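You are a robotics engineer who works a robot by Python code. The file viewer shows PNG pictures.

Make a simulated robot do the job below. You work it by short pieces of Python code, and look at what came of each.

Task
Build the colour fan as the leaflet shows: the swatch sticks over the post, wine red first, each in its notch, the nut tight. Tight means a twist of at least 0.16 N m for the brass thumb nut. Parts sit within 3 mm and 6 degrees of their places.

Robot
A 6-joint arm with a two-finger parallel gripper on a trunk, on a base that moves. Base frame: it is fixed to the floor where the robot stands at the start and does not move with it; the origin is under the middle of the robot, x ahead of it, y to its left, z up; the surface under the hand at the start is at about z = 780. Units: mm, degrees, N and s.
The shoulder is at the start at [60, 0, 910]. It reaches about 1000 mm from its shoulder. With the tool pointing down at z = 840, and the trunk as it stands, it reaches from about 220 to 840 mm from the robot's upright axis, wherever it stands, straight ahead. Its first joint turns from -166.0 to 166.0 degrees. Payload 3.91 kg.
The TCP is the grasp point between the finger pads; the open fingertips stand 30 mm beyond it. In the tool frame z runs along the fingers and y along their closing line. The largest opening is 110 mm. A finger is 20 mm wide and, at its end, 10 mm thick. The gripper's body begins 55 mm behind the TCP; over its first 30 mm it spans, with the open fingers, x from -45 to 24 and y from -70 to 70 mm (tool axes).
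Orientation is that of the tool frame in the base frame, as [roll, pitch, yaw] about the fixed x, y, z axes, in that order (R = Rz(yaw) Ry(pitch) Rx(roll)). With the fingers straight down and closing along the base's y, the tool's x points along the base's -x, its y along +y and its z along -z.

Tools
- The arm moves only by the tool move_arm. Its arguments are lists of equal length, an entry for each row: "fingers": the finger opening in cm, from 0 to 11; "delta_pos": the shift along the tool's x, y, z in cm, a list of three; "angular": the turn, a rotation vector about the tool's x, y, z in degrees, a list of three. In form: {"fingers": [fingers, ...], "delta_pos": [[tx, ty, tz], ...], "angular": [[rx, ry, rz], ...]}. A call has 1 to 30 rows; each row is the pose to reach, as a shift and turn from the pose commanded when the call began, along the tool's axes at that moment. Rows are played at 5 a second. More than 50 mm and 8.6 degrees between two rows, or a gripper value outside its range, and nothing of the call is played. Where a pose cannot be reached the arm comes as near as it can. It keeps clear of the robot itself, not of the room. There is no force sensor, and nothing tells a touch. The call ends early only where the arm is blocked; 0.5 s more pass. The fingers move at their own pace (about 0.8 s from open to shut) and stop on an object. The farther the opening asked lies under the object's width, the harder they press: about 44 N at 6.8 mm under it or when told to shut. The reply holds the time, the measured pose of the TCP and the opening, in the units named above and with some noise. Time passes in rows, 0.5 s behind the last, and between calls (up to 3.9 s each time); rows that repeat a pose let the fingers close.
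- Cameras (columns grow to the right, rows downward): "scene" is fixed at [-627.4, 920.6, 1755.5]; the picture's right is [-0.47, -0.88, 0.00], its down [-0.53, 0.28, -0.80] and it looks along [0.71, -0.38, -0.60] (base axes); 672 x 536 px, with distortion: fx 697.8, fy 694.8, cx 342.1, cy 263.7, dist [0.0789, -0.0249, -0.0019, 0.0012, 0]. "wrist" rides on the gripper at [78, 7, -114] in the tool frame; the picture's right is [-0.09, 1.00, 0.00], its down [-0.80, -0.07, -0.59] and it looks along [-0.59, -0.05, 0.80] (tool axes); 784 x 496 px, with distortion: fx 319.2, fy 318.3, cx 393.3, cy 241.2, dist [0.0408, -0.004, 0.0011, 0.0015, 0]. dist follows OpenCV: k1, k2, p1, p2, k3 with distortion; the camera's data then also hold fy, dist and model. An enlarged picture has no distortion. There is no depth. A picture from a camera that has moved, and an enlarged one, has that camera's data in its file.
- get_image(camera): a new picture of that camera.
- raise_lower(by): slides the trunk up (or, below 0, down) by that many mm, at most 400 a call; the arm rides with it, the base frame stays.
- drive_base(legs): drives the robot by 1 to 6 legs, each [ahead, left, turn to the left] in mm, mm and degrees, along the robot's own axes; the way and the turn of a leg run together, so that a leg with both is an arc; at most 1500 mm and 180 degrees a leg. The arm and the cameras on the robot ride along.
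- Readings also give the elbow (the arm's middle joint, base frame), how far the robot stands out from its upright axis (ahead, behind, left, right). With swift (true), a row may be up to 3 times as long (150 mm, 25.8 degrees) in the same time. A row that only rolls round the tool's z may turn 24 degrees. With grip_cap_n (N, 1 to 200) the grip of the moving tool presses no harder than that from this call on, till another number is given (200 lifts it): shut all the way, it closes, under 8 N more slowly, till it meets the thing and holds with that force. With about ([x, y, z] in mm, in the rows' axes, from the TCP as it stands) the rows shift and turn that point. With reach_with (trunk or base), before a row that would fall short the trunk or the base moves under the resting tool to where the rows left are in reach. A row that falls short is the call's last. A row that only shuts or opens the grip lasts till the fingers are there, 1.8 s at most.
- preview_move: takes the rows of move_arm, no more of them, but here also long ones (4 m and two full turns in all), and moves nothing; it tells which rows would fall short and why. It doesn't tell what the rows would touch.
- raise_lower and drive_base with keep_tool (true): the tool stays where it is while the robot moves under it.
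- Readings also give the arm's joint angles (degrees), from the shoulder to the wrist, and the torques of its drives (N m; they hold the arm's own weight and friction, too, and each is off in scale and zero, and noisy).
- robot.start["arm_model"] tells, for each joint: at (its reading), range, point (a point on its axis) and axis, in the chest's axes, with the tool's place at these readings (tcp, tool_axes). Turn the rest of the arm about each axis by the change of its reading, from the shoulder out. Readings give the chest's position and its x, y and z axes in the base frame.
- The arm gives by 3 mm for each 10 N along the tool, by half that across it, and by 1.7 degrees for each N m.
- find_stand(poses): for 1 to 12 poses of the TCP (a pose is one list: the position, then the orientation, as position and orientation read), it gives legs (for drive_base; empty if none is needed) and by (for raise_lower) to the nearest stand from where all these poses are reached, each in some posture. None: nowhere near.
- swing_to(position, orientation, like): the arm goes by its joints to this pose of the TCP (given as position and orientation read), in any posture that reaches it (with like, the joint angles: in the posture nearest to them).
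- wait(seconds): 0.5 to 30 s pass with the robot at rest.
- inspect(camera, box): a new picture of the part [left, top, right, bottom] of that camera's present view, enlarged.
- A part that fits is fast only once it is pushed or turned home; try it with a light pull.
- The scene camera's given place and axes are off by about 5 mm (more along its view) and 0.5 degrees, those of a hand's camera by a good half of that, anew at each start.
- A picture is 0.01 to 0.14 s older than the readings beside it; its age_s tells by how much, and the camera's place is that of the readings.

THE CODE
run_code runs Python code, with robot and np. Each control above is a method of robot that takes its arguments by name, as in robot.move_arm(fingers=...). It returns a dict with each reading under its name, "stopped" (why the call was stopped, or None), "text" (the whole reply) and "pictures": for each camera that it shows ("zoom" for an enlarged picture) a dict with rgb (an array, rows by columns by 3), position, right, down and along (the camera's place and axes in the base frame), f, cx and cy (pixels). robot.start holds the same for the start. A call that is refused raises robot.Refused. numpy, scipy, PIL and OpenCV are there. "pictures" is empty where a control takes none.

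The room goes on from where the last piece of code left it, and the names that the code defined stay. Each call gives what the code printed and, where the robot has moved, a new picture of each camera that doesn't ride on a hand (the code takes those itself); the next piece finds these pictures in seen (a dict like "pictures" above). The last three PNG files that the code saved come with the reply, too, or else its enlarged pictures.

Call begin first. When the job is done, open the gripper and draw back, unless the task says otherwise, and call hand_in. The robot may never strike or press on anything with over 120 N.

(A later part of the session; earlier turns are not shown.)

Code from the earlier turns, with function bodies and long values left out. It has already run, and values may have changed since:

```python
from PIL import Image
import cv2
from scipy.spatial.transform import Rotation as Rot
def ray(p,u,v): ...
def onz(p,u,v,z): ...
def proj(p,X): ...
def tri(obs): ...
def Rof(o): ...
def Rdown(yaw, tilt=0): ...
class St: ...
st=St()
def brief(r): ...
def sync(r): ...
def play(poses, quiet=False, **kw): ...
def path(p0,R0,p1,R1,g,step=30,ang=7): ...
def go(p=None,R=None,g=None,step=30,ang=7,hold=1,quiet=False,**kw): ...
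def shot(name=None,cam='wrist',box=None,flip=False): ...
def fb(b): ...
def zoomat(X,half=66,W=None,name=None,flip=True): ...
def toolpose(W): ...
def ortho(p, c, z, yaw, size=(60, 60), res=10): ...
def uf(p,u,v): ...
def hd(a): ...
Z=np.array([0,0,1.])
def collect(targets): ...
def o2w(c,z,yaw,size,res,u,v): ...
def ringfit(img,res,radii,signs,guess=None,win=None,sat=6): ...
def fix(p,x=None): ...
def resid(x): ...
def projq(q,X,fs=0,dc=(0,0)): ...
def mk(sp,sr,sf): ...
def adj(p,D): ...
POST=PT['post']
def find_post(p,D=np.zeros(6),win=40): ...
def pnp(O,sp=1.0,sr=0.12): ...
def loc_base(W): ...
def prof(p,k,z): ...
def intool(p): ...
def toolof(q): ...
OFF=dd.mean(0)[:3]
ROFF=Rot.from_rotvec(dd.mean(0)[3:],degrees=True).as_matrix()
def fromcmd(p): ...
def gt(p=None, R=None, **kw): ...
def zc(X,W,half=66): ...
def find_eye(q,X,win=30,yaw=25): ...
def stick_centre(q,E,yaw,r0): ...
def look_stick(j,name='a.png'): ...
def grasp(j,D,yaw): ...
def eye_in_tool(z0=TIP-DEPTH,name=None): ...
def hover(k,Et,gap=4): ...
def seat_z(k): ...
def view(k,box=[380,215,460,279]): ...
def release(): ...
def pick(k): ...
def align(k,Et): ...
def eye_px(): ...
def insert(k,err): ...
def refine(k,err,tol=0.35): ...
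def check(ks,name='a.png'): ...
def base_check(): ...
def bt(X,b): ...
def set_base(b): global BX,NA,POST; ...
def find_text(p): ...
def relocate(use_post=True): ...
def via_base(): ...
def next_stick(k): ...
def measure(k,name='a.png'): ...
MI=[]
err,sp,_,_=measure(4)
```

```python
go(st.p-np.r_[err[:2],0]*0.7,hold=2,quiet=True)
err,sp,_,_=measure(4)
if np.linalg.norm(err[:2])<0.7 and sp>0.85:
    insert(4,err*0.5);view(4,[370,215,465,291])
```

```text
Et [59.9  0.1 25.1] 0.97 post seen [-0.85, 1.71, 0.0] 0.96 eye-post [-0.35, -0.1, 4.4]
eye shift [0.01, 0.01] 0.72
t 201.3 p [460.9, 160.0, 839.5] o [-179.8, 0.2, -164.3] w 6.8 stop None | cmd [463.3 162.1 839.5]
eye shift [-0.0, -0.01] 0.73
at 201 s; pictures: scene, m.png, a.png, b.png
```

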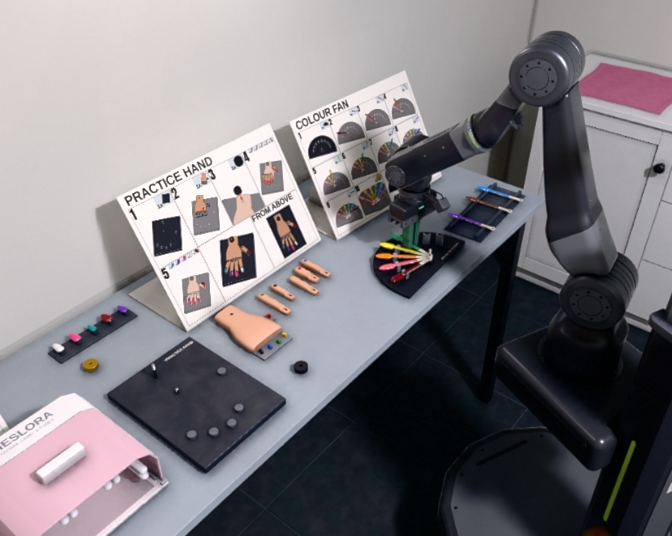

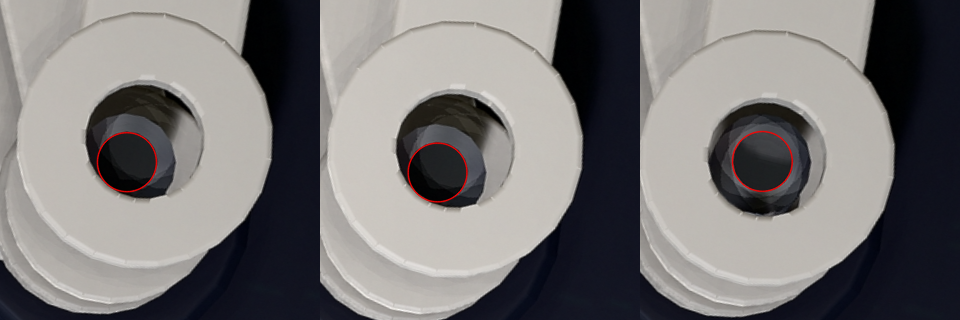

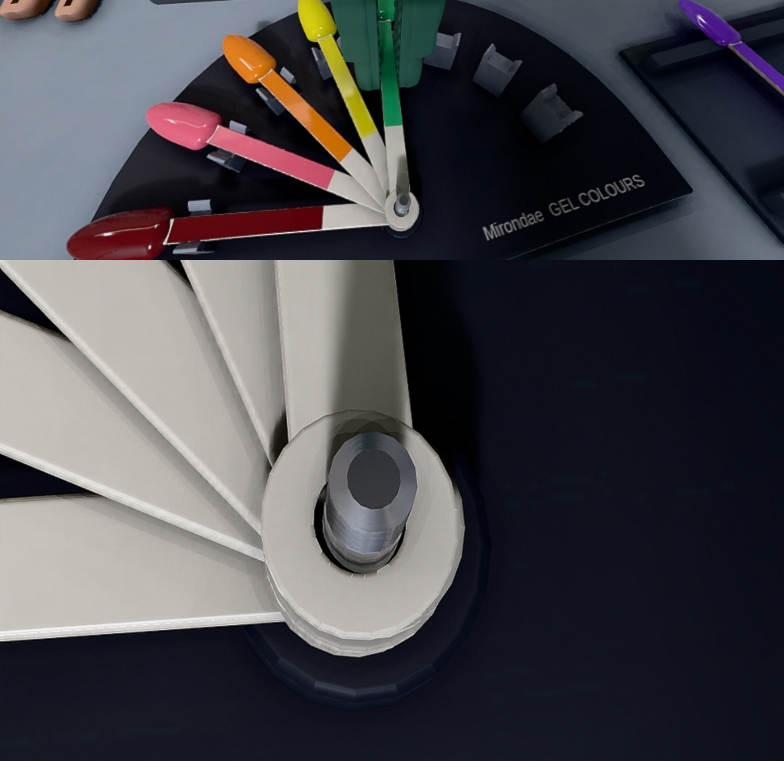

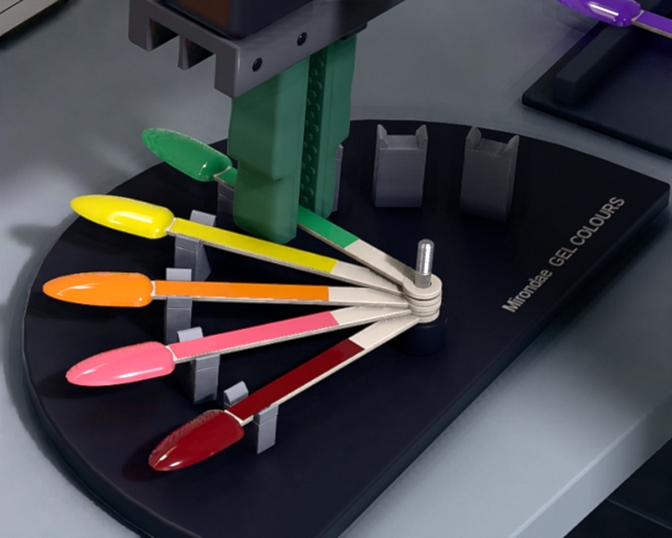

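```python
go(st.p-Z*0.5,hold=1,quiet=True)
release()
def next_stick(k):
    Et=pick(k)
    via_base()
    err,sp=align(k,Et)
    for i in range(3):
        if sp<0.85 or np.linalg.norm(err[:2])<0.55: break
        go(st.p-np.r_[err[:2],0]*0.7,hold=2,quiet=True);err,sp,_,_=measure(k)
    if np.linalg.norm(err[:2])>0.75 or sp<0.85:
        print('look first');return False
    insert(k,err*0.6)
    view(k,[370,215,465,291]);return True
next_stick(5)
```

```text
t 203.2 p [460.5, 160.0, 839.0] o [-179.7, 0.1, -164.3] w 12.0 stop None | cmd [463.3 162.1 839. ]
t 205.4 p [460.8, 158.5, 879.2] o [-179.8, 0.2, -164.3] w 12.1 stop None | cmd [463.3 162.1 880. ]
D [0.19, 0.32, 0.14, 0.03, -0.0, -0.14] rms 0.034 n 2 scale 1.007 yaw 27.02 width 8.05
t 211.8 p [568.8, -181.3, 821.5] o [179.6, 0.1, -153.3] w 18.3 stop None | cmd [ 571.6 -180.7  822.7]
t 214.4 p [568.5, -181.1, 821.9] o [179.9, 0.3, -153.3] w 6.9 stop None | cmd [ 571.6 -180.7  822.7]
blue [60.2  0.2 25.3] 0.99
plate [-1.97, 0.61, 0.61] n 8 dz -1.27 rms 0.011
t 225.0 p [463.8, 138.8, 861.9] o [-180.0, 0.0, 173.4] w 6.9 stop None | cmd [465.6 139.2 862.3]
Et [60.2  0.1 24.9] 0.97 post seen [0.58, -1.14, 0.0] 0.92 eye-post [-0.59, 1.04, 7.58]
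Et [60.3  0.1 24.8] 0.97 post seen [0.44, -1.0, 0.0] 0.99 eye-post [0.11, -0.15, 4.69]
eye shift [-0.02, 0.04] 0.71
t 230.0 p [464.0, 137.3, 841.4] o [179.9, -0.2, 173.2] w 6.9 stop None | cmd [466.1 138.3 841.6]
eye shift [0.08, 0.07] 0.67
at 230 s; pictures: scene, m.png, a.png, b.png
```

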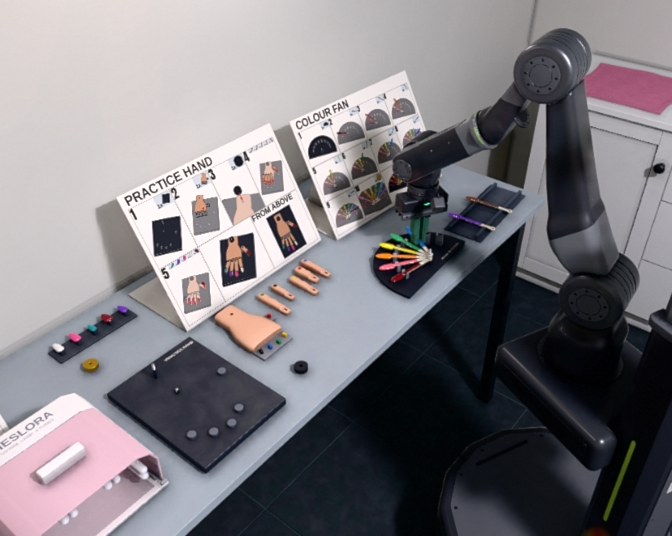

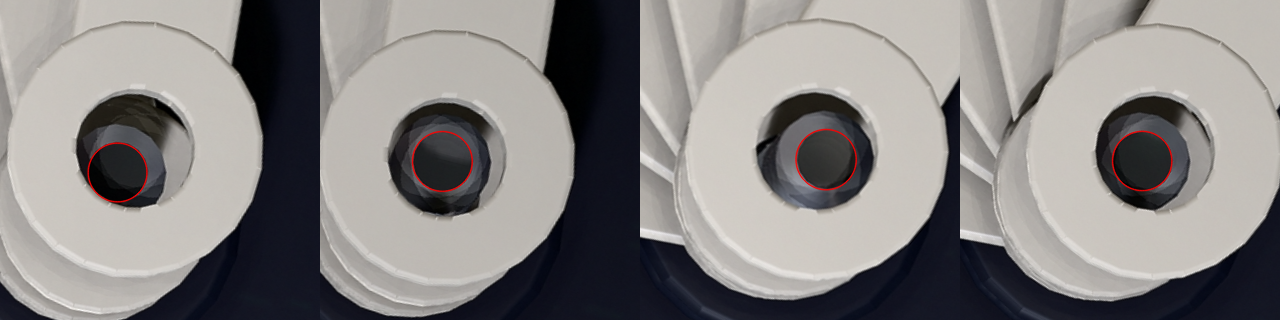

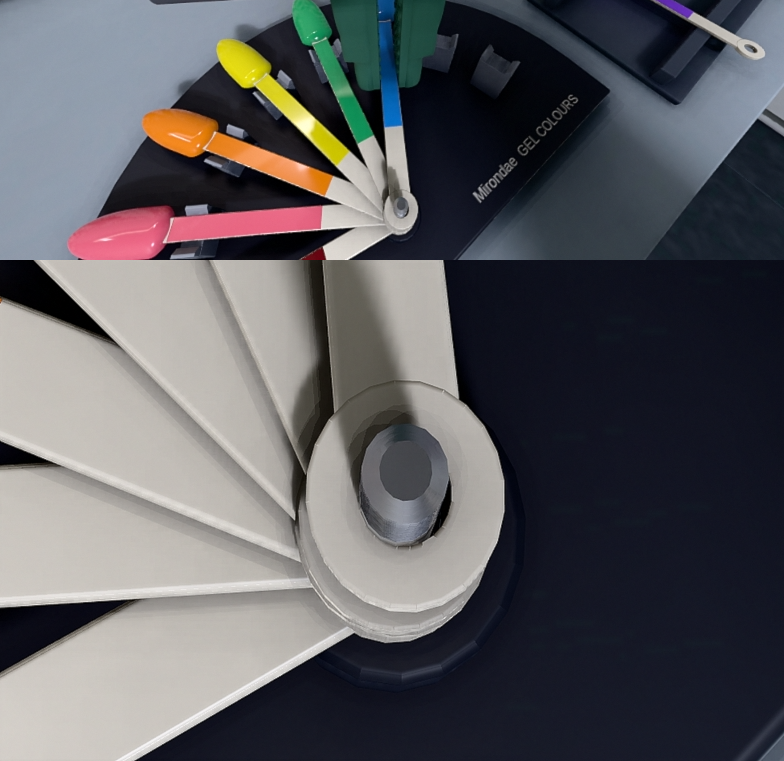

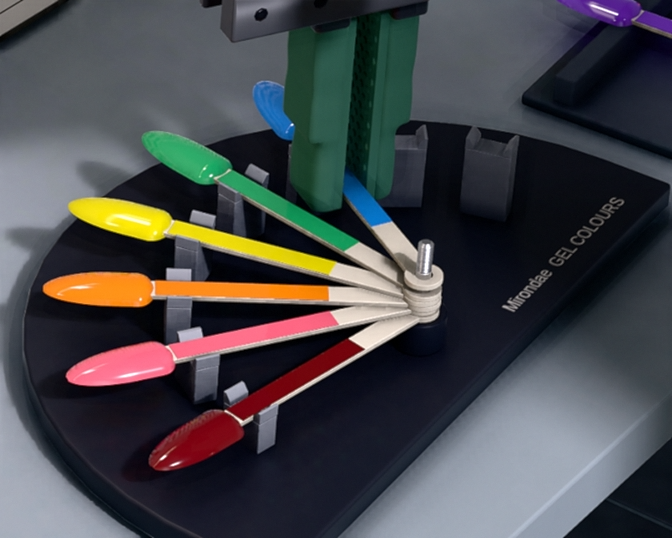

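```python
go(st.p-Z*1.0,hold=1,quiet=True)
release()
next_stick(6)
```

```text
t 232.1 p [465.2, 137.1, 840.3] o [179.9, -0.2, 173.2] w 12.1 stop None | cmd [466.1 138.3 840.6]
t 234.1 p [465.0, 137.2, 880.4] o [179.9, -0.2, 173.2] w 12.1 stop None | cmd [466.1 138.3 880. ]
D [0.06, -0.7, -0.0, -0.03, -0.0, -0.0] rms 0.003 n 1 scale 1.005 yaw 26.94 width 8.05
t 238.8 p [497.1, -38.2, 822.5] o [-180.0, 0.0, -153.1] w 18.0 stop None | cmd [499.  -36.5 823.2]
t 241.4 p [496.9, -38.2, 822.4] o [180.0, -0.1, -152.9] w 6.7 stop None | cmd [499.  -36.5 823.2]
purple [60.5  0.1 24.7] 0.93
plate [-1.51, -0.34, 0.92] n 8 dz -0.79 rms 0.011
t 250.1 p [457.6, 115.8, 862.4] o [-179.7, -0.1, 151.8] w 6.7 stop None | cmd [459.5 116.6 862.3]
Et [60.3 -0.1 25.1] 0.94 post seen [0.27, 0.83, 0.0] 0.94 eye-post [-0.2, -1.05, 7.42]
Et [60.3 -0.1 25.3] 0.96 post seen [0.1, 0.57, 0.0] 0.94 eye-post [0.18, 0.25, 4.21]
eye shift [-0.02, 0.04] 0.74
t 255.1 p [457.5, 115.6, 843.6] o [-179.8, 0.0, 152.0] w 6.7 stop None | cmd [459.6 117.6 843.6]
eye shift [0.1, 0.03] 0.75
at 255 s; pictures: scene, m.png, a.png, b.png
```

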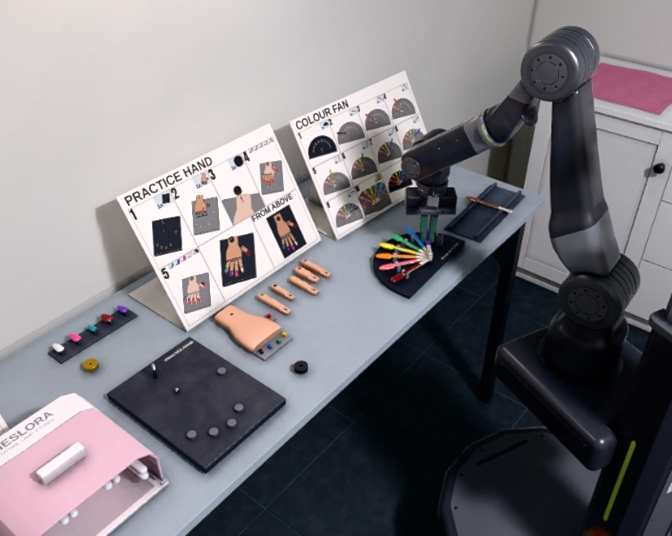

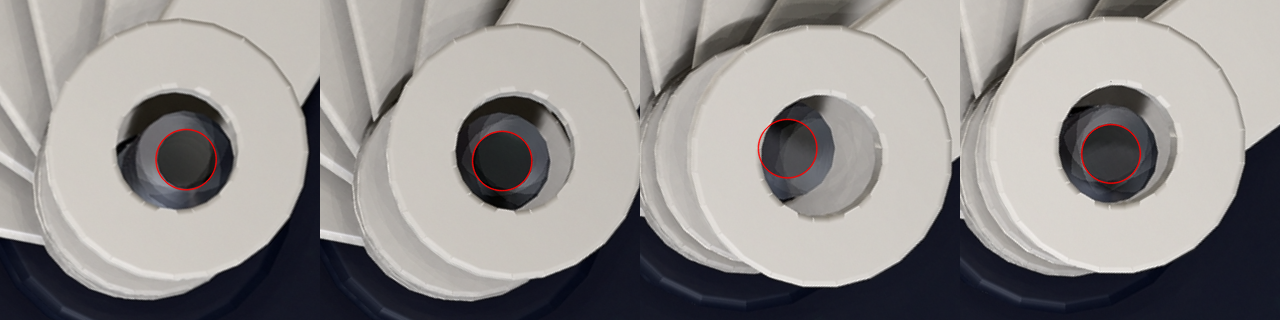

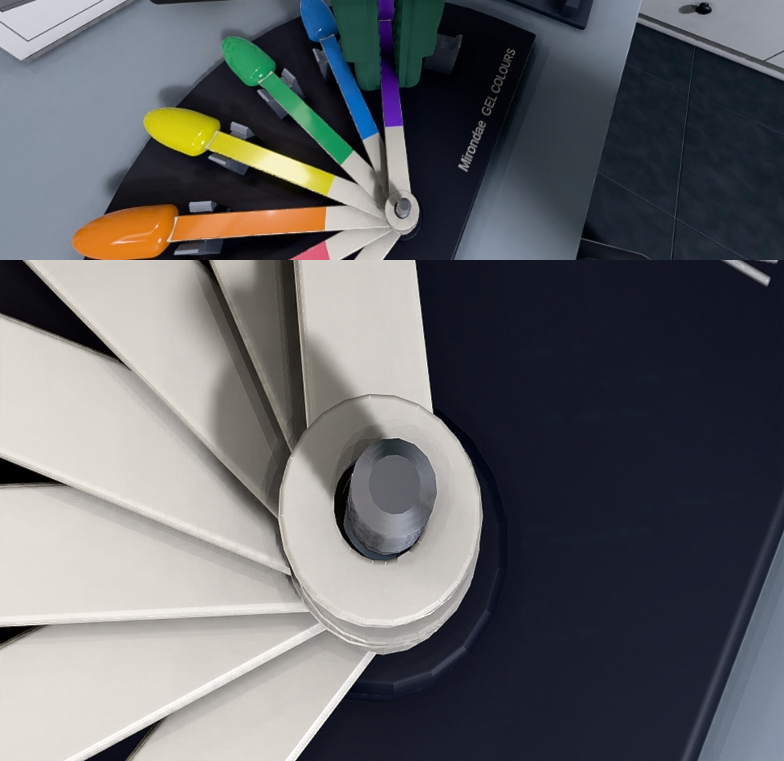

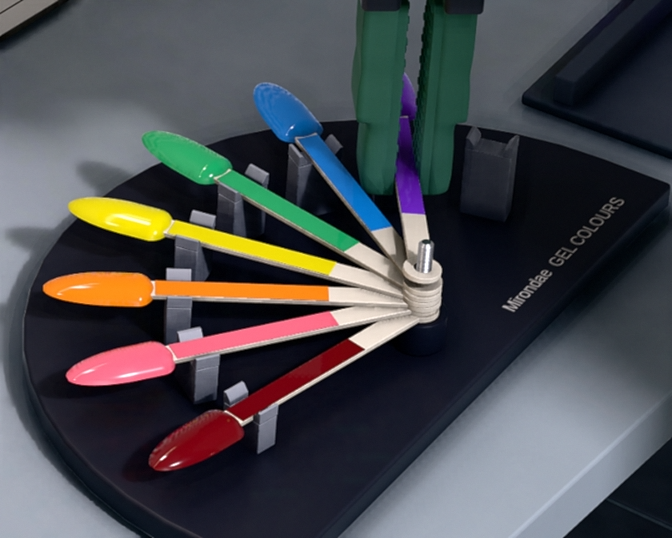

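```python
go(st.p-Z*1.0,hold=1,quiet=True)
release()
next_stick(7)
```

```text
t 257.0 p [457.7, 116.7, 842.1] o [179.6, -0.1, 151.9] w 11.6 stop None | cmd [459.6 117.6 842.6]
t 258.9 p [458.6, 115.1, 880.3] o [179.6, -0.1, 151.9] w 11.6 stop None | cmd [459.6 117.6 880. ]
D [0.07, 0.01, 0.01, 0.0, -0.0, 0.0] rms 0.0 n 1 scale 1.006 yaw 27.02 width 8.05
t 264.6 p [541.4, -124.9, 823.1] o [179.7, 0.2, -153.1] w 17.7 stop None | cmd [ 542.6 -123.   823. ]
t 267.0 p [540.7, -123.4, 821.7] o [179.9, 0.3, -153.1] w 7.3 stop None | cmd [ 542.6 -123.   823. ]
brown [59.7  0.1 25.2] 0.98
plate [-1.54, -0.72, 0.86] n 8 dz -0.93 rms 0.01
t 278.1 p [442.7, 96.9, 861.6] o [180.0, -0.1, 129.7] w 7.3 stop None | cmd [444.3  99.  862.3]
Et [59.5 -0.  25.6] 0.94 post seen [0.27, 0.93, 0.0] 0.93 eye-post [-0.24, -1.1, 6.85]
Et [59.5 -0.  26. ] 0.96 post seen [0.12, 0.42, 0.0] 0.91 eye-post [0.18, 0.47, 3.52]
eye shift [0.02, 0.01] 0.83
t 282.6 p [443.6, 98.6, 845.2] o [180.0, -0.1, 129.7] w 7.3 stop None | cmd [444.5  99.9 845.6]
eye shift [0.09, 0.05] 0.78
at 283 s; pictures: scene, m.png, a.png, b.png
```

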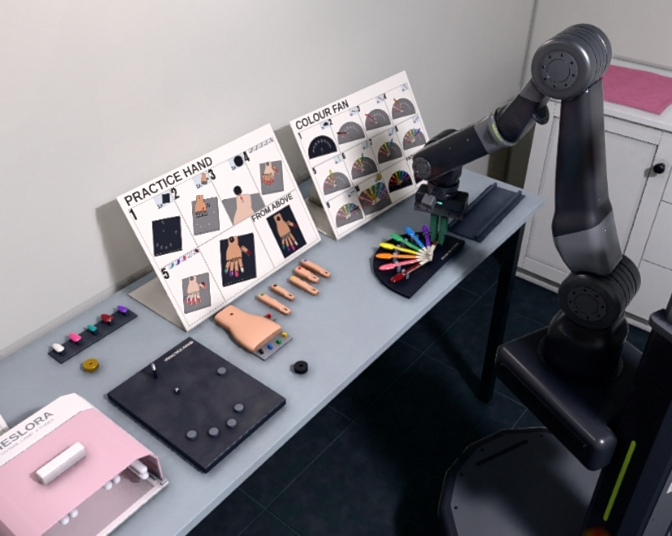

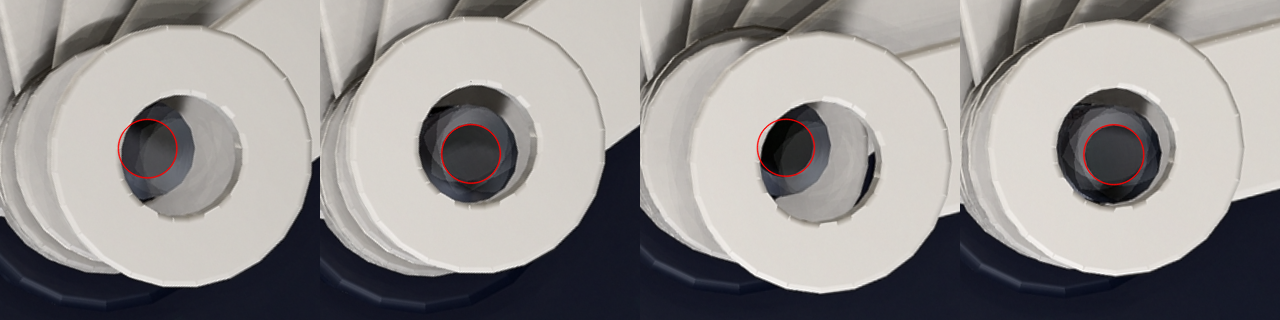

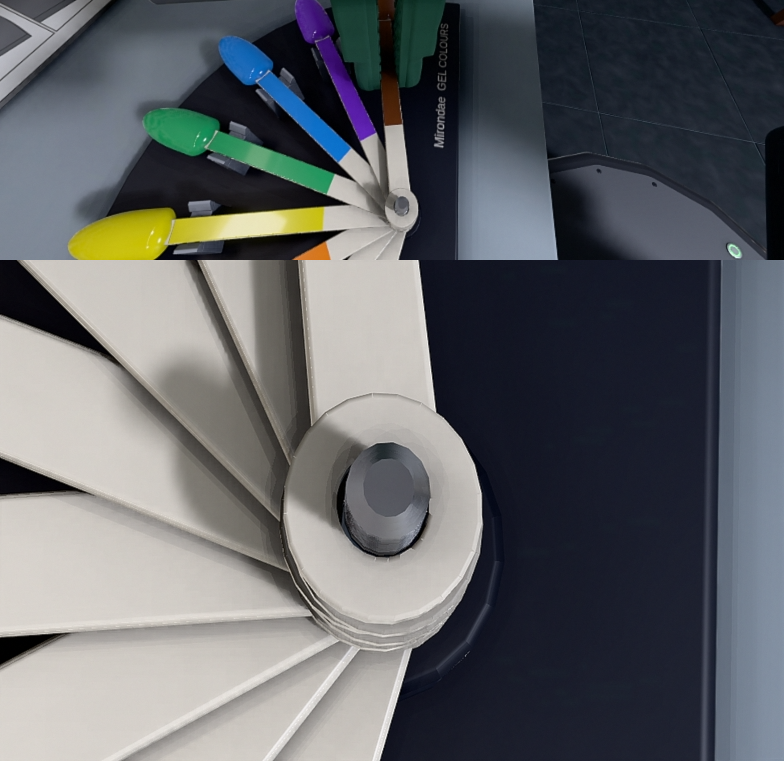

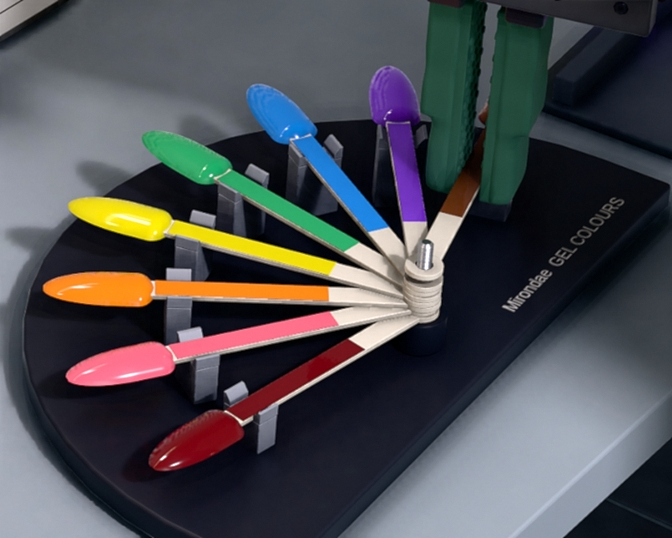

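```python
go(st.p-Z*0.7,hold=1,quiet=True)
release()
gt(np.r_[(POST+hd(25)*30)[:2],900],Rdown(25),g=11,hold=6,quiet=True)
relocate()
check(range(8))
W=shot('c.png',flip=True)
shot('b.png','scene',[370,215,465,291])
r=st.last;print(r['text'])
def pose(p,R): return list(map(float,p))+Rot.from_matrix(R).as_euler('xyz',degrees=True).tolist()
print(robot.find_stand(poses=[pose([450,895,815],Rdown(25)),pose([450,895,900],Rdown(25)),pose(POST+Z*20,Rdown(25))])['text'])
```

```text
t 284.3 p [443.8, 98.2, 844.1] o [-179.9, -0.2, 129.7] w 12.0 stop None | cmd [444.5  99.9 844.9]
t 286.2 p [443.2, 99.0, 879.2] o [180.0, -0.1, 129.7] w 12.0 stop None | cmd [444.5  99.9 880. ]
plate [-1.88, 0.45, 0.95] n 9 dz -0.09 rms 0.011
clock: 289.6
position: [431.7, 154.2, 900.5]
orientation: [-180.0, 0.1, -155.3]
gripper_width: 109.2
joint angles: [-32.0, 21.3, 0.0, 98.6, 0.0, 60.0, 7.2]
joint torques: [0.05, -13.19, 0.71, -6.71, -0.93, 0.07, -0.09]
elbow: [155.6, 59.1, 1330.8]
joints allow a turn about the tool's z of: [160.0, -180.0]
trunk travel left (down, up): [-325.0, 215.0]
robot x, y, heading: [-0.2, -3.3, -0.2]
stands out: [481.0, 280.0, 280.0, 280.0]
chest position: [1.4, 0.6, 909.3]
chest axes: [[1.0, 0.0, -0.0006], [0.0, 1.0, -0.0006], [0.0006, 0.0006, 1.0]]
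legs: [[75.0, 375.0, 0.0]]
by: 200.0
at 290 s; pictures: scene, c.png, b.png
```

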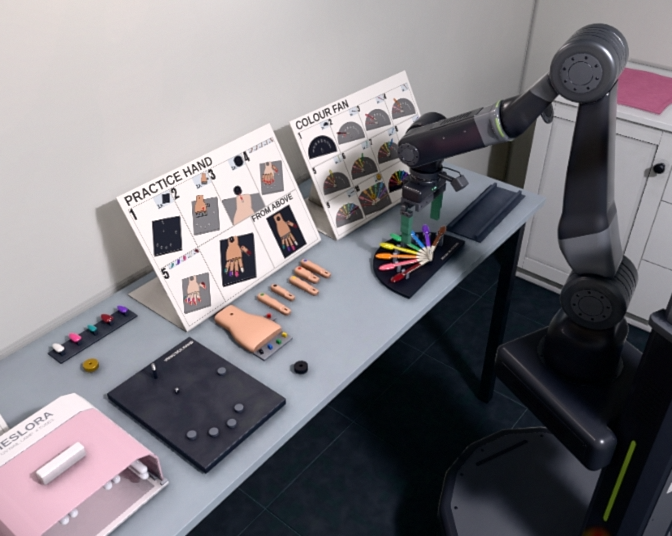

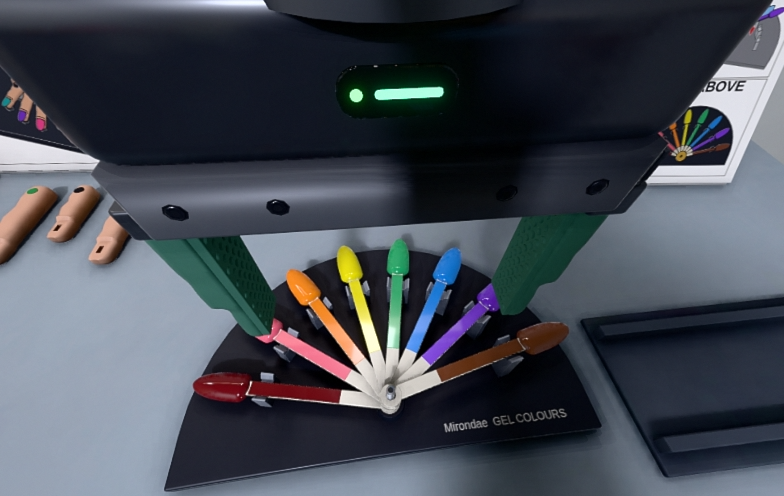

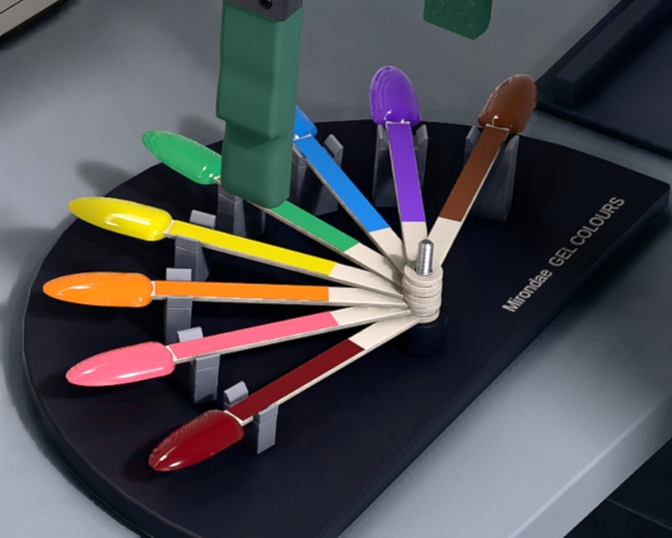

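View /workdir/runs/start0/a.png

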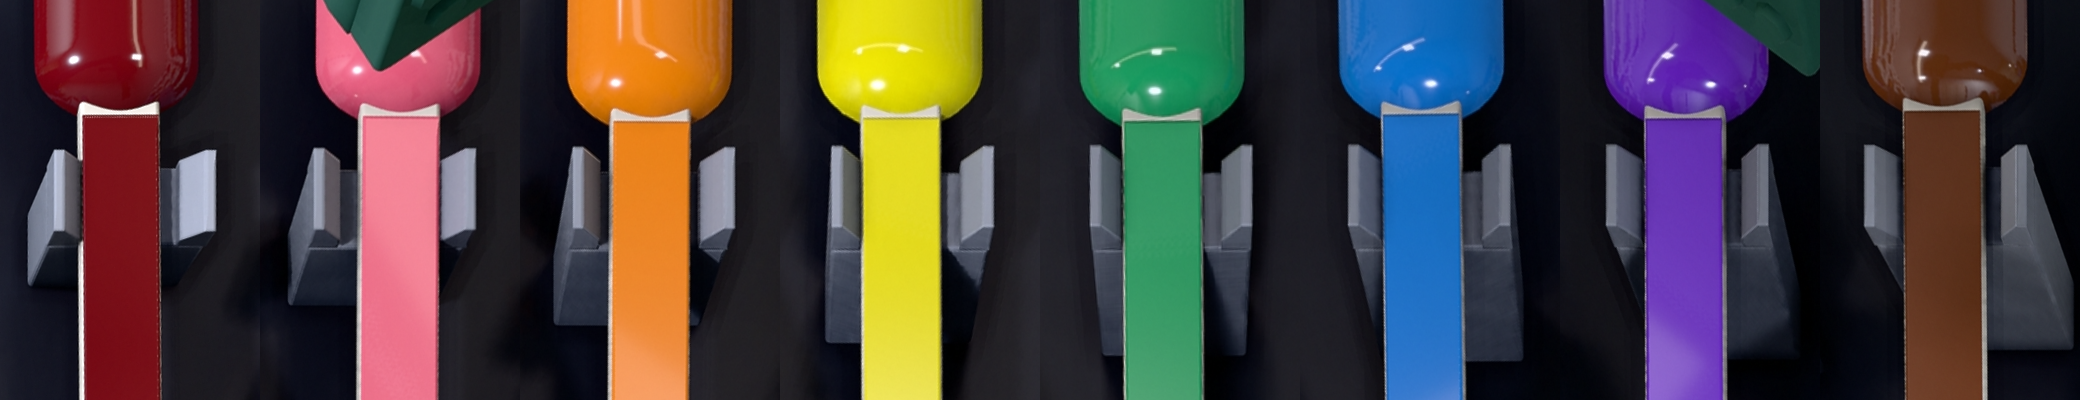

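```python
go(np.r_[st.p[:2],1000],quiet=True)
go([200,400,1050],Rdown(125,15),hold=2)
W=shot();im=(W['rgb'][::-1,::-1]/255.)**0.5*255
Image.fromarray(im.astype('u1')).save('a.png')
S=shot(None,'scene');im=(S['rgb']/255.)**0.5*255;im=im.astype('u1').copy()
for c in [(0,0),(-165,452)]:
    pts=proj(S,[np.array([*c,0])+hd(a)*280 for a in range(0,360,10)])
    cv2.polylines(im,[pts.astype('i4')],True,(255,255,0),1)
Image.fromarray(im).save('b.png')
```

```text
t 295.1 p [200.3, 397.8, 1048.3] o [-179.8, 15.0, -55.2] w 109.2 stop None | cmd [ 200.  400. 1050.]
at 295 s; pictures: scene, a.png, b.png
```

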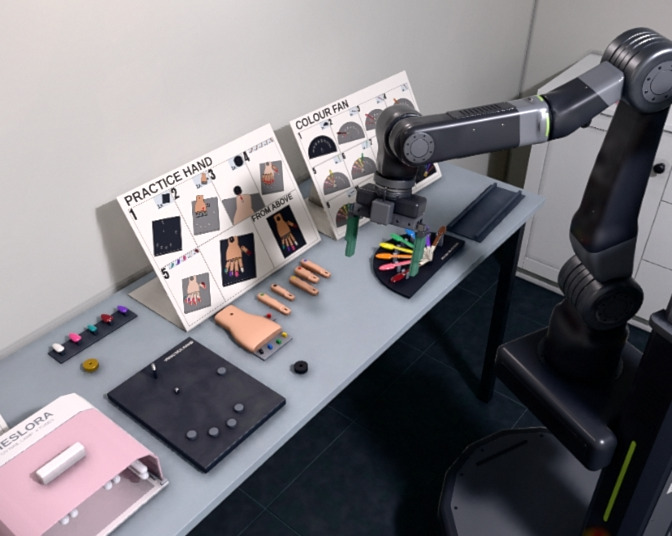

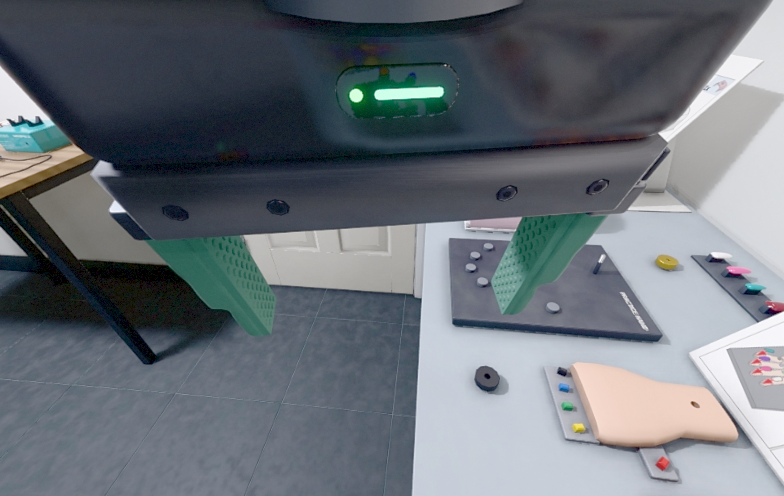

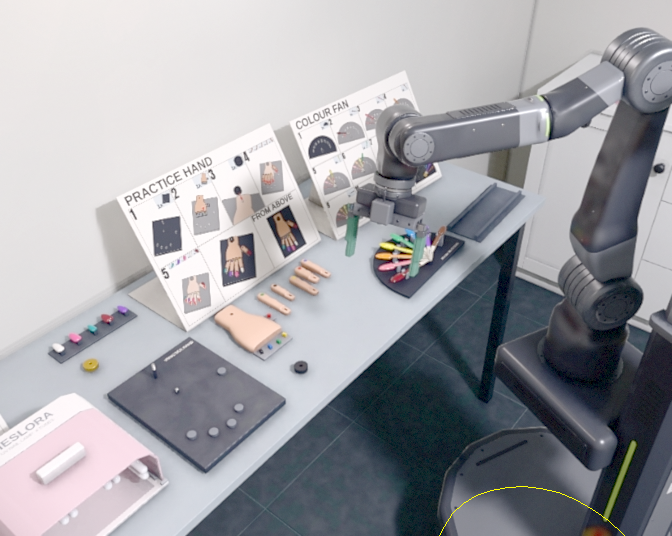

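```python
Wc=fromcmd(W)
e1=onz(*uf(Wc,421,300),782);e2=onz(*uf(Wc,414,490),782);leg=onz(*uf(Wc,150,362),0);nut0=onz(*uf(Wc,667,260),792)
print(e1,e2,leg,nut0)
d=(e1-e2)/np.linalg.norm(e1-e2);n=np.array([d[1],-d[0],0]);print(d.round(3).tolist(),'edge dist now',e1@n,'new',(e1-[-165,452,0])@n,'leg',np.linalg.norm(leg[:2]-[-165,452]))
go([400,250,1050],Rdown(25),hold=1,quiet=True)
if (e1-[-165,452,0])@n>305 and np.linalg.norm(leg[:2]-[-165,452])>500:
    r=robot.drive_base(legs=[[-165,452,0]]);print(r['text'])
```

```text
[117.8 624.3 782. ] [215.1 406.6 782. ] [-980.7  478.     0. ] [430.2 890.2 792. ]
[-0.408, 0.913, 0.0] edge dist now 362.1988743763964 new 328.50380513751014 leg 816.1334684625741
clock: 302.2
position: [231.7, 698.3, 1049.9]
orientation: [-180.0, 0.2, -155.2]
gripper_width: 109.2
joint angles: [-45.3, 14.4, 0.0, 81.0, 0.0, 84.3, 20.4]
joint torques: [-0.42, -12.22, 0.38, -8.91, -1.16, 0.17, -0.08]
elbow: [-61.8, 492.5, 1338.5]
trunk travel left (down, up): [-325.0, 215.0]
robot x, y, heading: [-164.0, 449.2, -0.2]
stands out: [448.0, 280.0, 343.0, 280.0]
chest position: [-166.2, 452.1, 910.2]
chest axes: [[1.0, 0.0, -0.0003], [0.0, 1.0, -0.0008], [0.0003, 0.0008, 1.0]]
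at 302 s; pictures: scene
```

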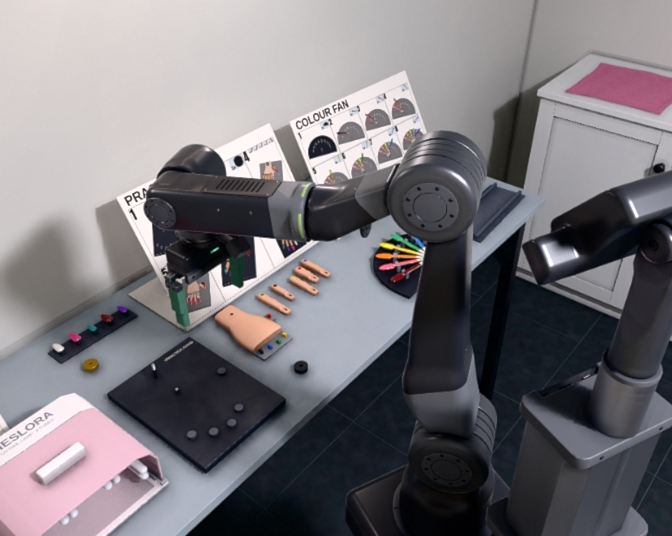

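```python
st.p=st.p+np.array([-166.7,451,0]);st.last=r
NUT=np.array([435,890,792.])
gt([420,885,1000],Rdown(25),quiet=True,hold=0)
NVs=[]
for off,z in [(-10,900),(50,870)]:
    gt(np.r_[(NUT+hd(25)*off)[:2],z],Rdown(25),hold=3)
    W=fromcmd(shot());NVs.append((W,zc(NUT,W)))
Image.fromarray(np.hstack([q['rgb'][::-1,::-1] for W,q in NVs])).save('a.png')
Image.fromarray(np.hstack([W['rgb'][:260][::-1,::-1] for W,q in NVs])).save('b.png')
Image.fromarray(np.hstack([ortho(q,NUT,792,25,(50,50),12) for W,q in NVs])).save('c.png')
```

```text
t 306.5 p [427.4, 885.2, 901.5] o [-180.0, 0.2, -155.2] w 109.2 stop None | cmd [427.7 886.7 900.7]
t 308.0 p [482.5, 908.8, 869.7] o [-180.0, 0.1, -155.2] w 109.2 stop None | cmd [482.  912.1 870.7]
at 308 s; pictures: scene, a.png, b.png, c.png
```

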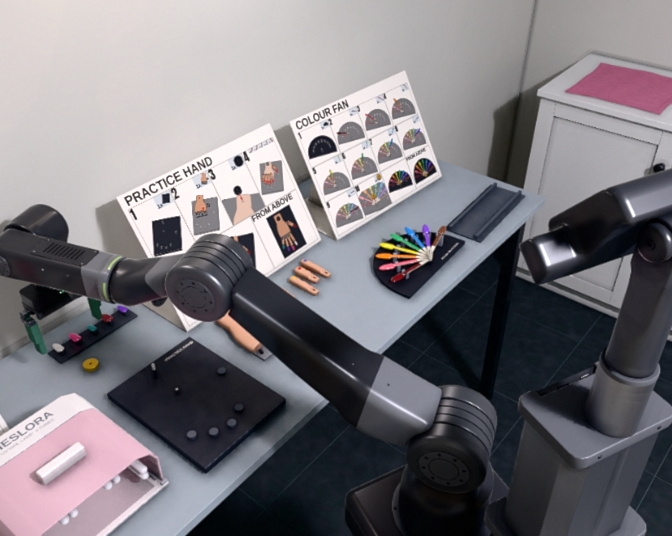

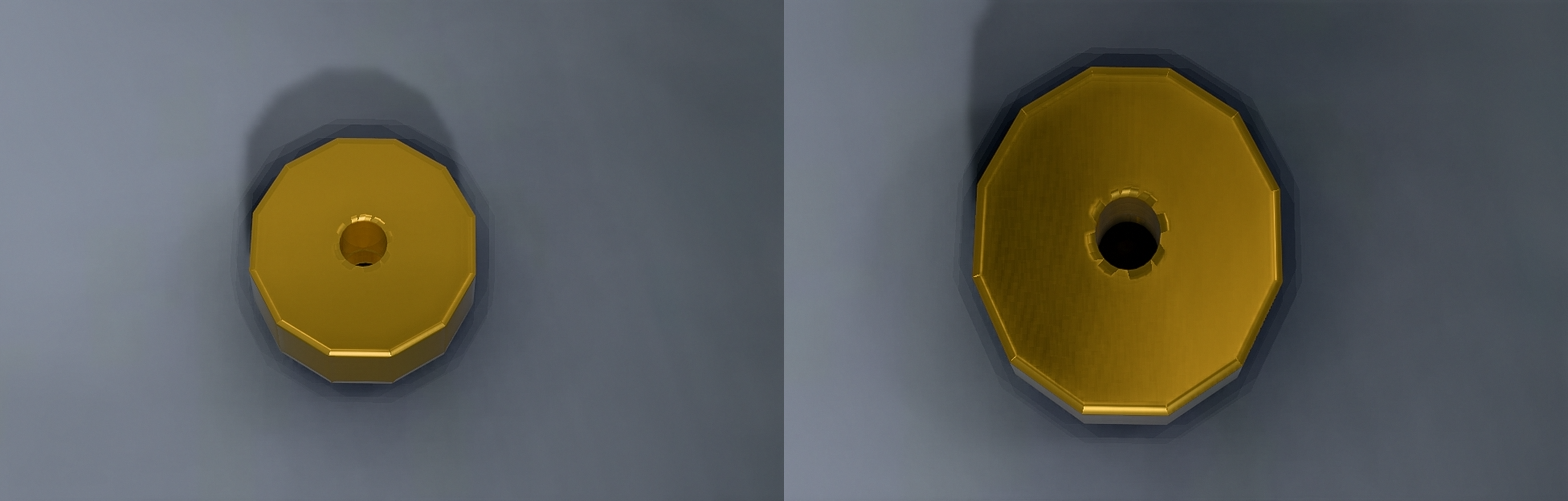

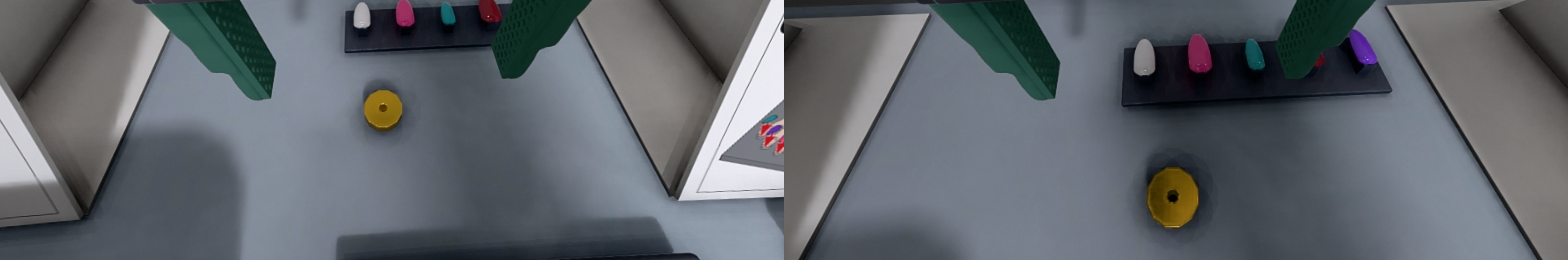

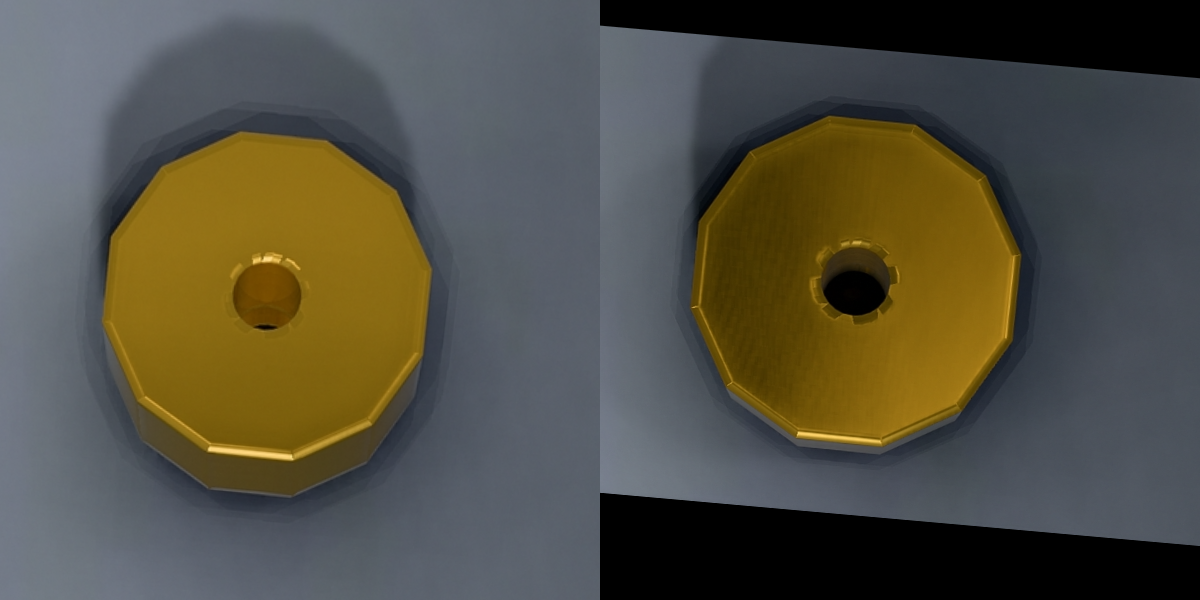

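```python
NUT=o2w(NUT,792,25,(50,50),12,258,286);print(NUT)
gt(np.r_[(NUT-hd(25)*20)[:2],910],Rdown(25),hold=0,quiet=True)
P=np.r_[(NUT-hd(25)*75)[:2],885]
print(robot.preview_move(fingers=[11],delta_pos=[(st.R.T@(P-st.p)/10).tolist()],angular=[Rot.from_matrix(st.R.T@Rdown(25,45)).as_rotvec(degrees=True).tolist()])['text'])
gt(P,Rdown(25,45),hold=3)
W=fromcmd(shot());q=zc(NUT,W);NVs.append((W,q))
Image.fromarray(((q['rgb'][::-1,::-1]/255.)**0.7*255).astype('u1')).save('a.png')
shot('b.png','scene',[70,350,110,382])
```

```text
[434.6 893.7 792. ]
every row is in reach
t 311.3 p [367.4, 860.8, 886.0] o [179.8, 45.1, -155.5] w 109.2 stop None | cmd [368.3 862.9 885.7]
at 311 s; pictures: scene, a.png, b.png
```

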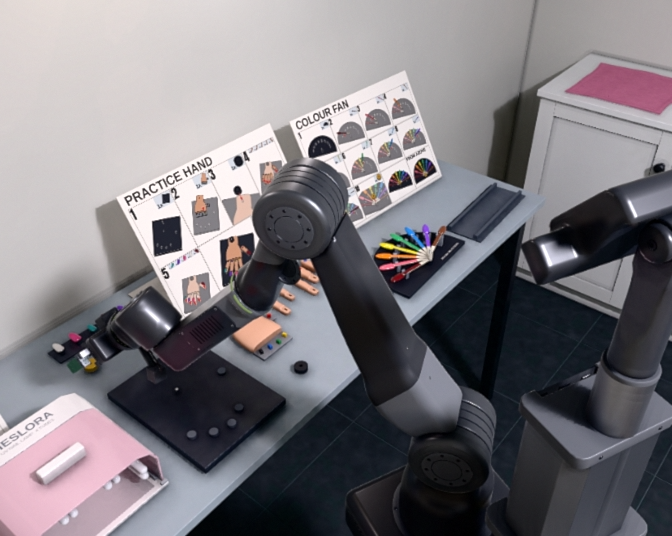

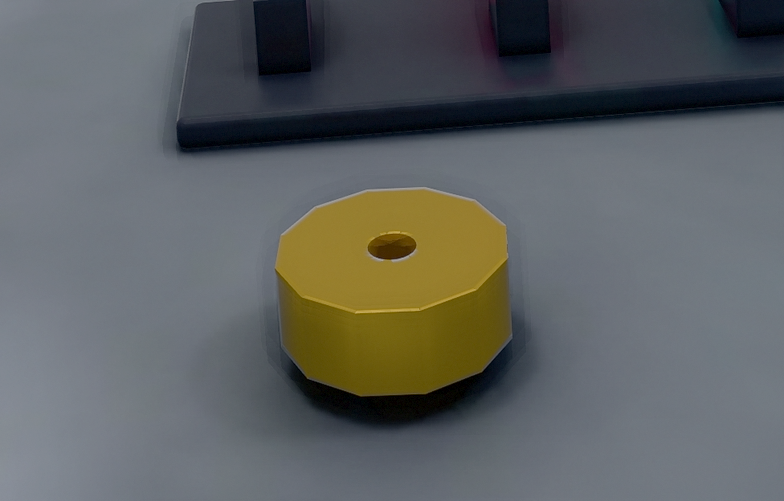

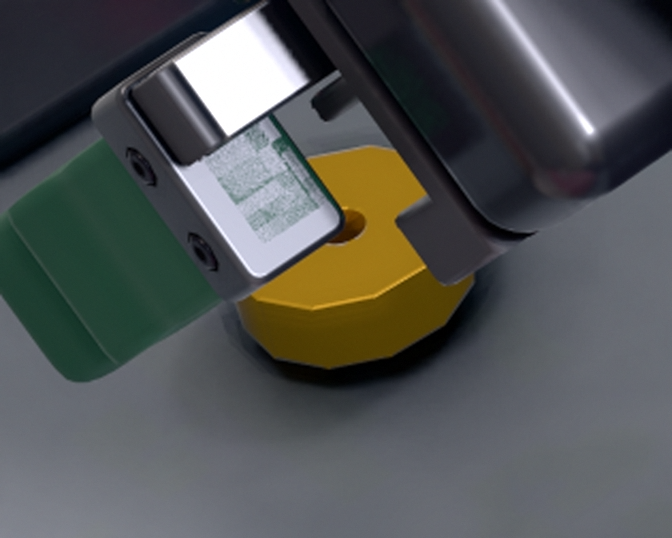

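```python
q1,q2,q3=[x[1] for x in NVs]
X,e=tri([uf(q1,363,242),uf(q2,1128-784,231),uf(q3,392,246)]);print('top centre',X,e)
# front corners, top and bottom
A,e=tri([uf(q1,330,356),uf(q2,1083-784,415),uf(q3,356,313)]);print('front-left top',A,e)
B,e=tri([uf(q1,333,382),uf(q2,1085-784,423),uf(q3,361,396)]);print('front-left bottom',B,e)
o,w=ray(*uf(q3,361,396));t=((A-o)[:2]@w[:2])/(w[:2]@w[:2]);print('bottom by vertical',o+w*t)
print('tray bottom corner on z=781',onz(*uf(q3,181,148),781))
W2_=NVs[1][0]
print(tri([uf(q3,181,148),uf(W2_,1122-784,236+106),uf(NVs[0][0],345,236+53)]))
NUT=X.copy()
```

```text
top centre [434.7 893.4 792. ] [0.82, 0.67, 0.2]
front-left top [420.6 892.2 792.2] [0.85, 0.72, 0.2]
front-left bottom [420.7 892.3 782.2] [0.88, 0.71, 0.22]
bottom by vertical [420.6 892.3 782.5]
tray bottom corner on z=781 [468.7 940.  781. ]
(array([473.1, 942.3, 778.2]), [0.28, 1.06, 1.32])
at 311 s; pictures: none, as the robot has not moved
```

```python
gt(np.r_[(NUT-hd(25)*20)[:2],910],Rdown(18.6),g=4.2,hold=0,quiet=True)
gt(np.r_[NUT[:2],860],Rdown(18.6),step=15,hold=2,quiet=True)
gt(np.r_[NUT[:2],830],Rdown(18.6),step=6,hold=3)
def brass(im):
    f=im.astype(float);return ((f[...,0]-f[...,2])/(f.sum(2)+20))
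def nut_fit(q,X,yaw,win=30):
    im=ortho(q,X,X[2],yaw,(44,44),14)
    x,sc=ringfit(im,14,[2.85],[0],guess=(308,308),win=win,sat=2)
    im=im.copy();cv2.circle(im,(int(x[0]*16),int(x[1]*16)),int(2.85*x[2]*14*16),(255,0,0),1,cv2.LINE_AA,4)
    cv2.polylines(im,[np.array([[x[0]+13.6*14*np.sin(a),x[1]-13.6*14*np.cos(a)] for a in np.radians(np.arange(15,360,30))]).round().astype('i4')],True,(0,255,255),1)
    return o2w(X,X[2],yaw,(44,44),14,x[0],x[1]),sc,im
W=fromcmd(shot());q=zc(NUT,W,80)
Y,sc,im=nut_fit(q,NUT,18.6);print(Y-NUT,sc,st.last['gripper_width'])
Image.fromarray(im).save('a.png');Image.fromarray(W['rgb'][:260][::-1,::-1]).save('b.png')
```

```text
t 316.6 p [436.0, 892.1, 830.7] o [-180.0, 0.1, -161.7] w 42.6 stop None | cmd [436.4 894.4 830.7]
[-1.   0.5  0. ] 0.9982483000322413 42.6
at 317 s; pictures: scene, a.png, b.png
```

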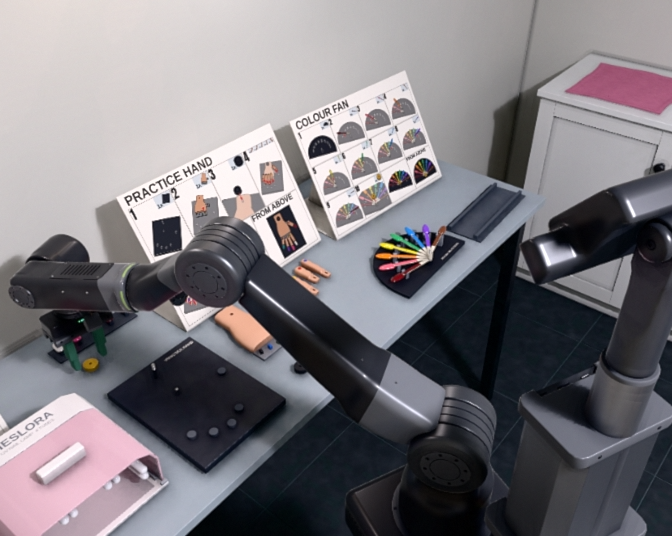

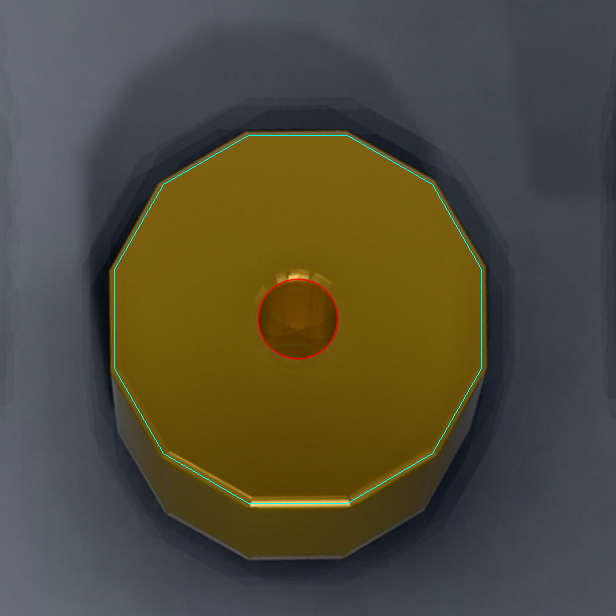

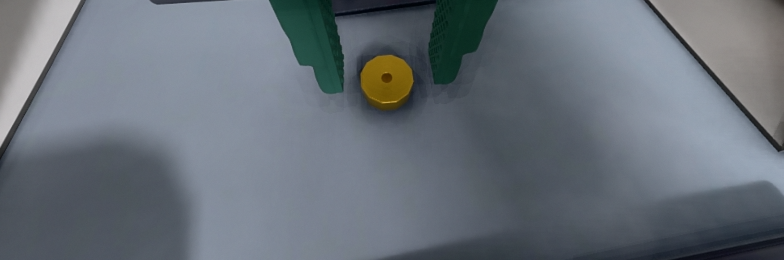

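```python
gt(np.r_[Y[:2],812.6],Rdown(18.6),step=4,hold=3)
def nut_in_tool(z0=20.6,win=30):
    W=intool(shot());X=np.array([0,0,z0]);q=intool(zoomat(X,80,W))
    F=np.diag([-1.,1,-1]);m=dict(q)
    for k in('position','right','down','along'): m[k]=F@q[k]
    Y,sc,im=nut_fit(m,F@X,0,win)
    return F@Y,sc,im
Nt,sc,im0=nut_in_tool();print(Nt,sc)
r=go(g=0,hold=8,grip_cap_n=25)
Nt,sc,im1=nut_in_tool();print(Nt,sc)
go(st.p+Z*20,step=5,hold=2)
Nt,sc,im2=nut_in_tool();print(Nt,sc)
Image.fromarray(np.hstack([im0,im1,im2])).save('a.png')
shot('b.png','scene',[55,325,125,381])
```

```text
t 318.3 p [434.5, 892.6, 813.9] o [-180.0, 0.1, -161.7] w 42.6 stop None | cmd [435.5 894.9 813.3]
[-0.6 -0.4 20.6] 0.9990603939865446
t 321.1 p [434.7, 892.3, 813.7] o [179.9, 0.1, -161.6] w 27.1 stop None | cmd [435.5 894.9 813.3]
[-0.5  0.3 20.6] 0.9996611278065668
t 322.4 p [435.6, 893.8, 834.9] o [179.9, 0.0, -161.6] w 27.1 stop None | cmd [435.5 894.9 833.3]
[-0.5  0.3 20.6] 0.9998474419905957
at 322 s; pictures: scene, a.png, b.png
```

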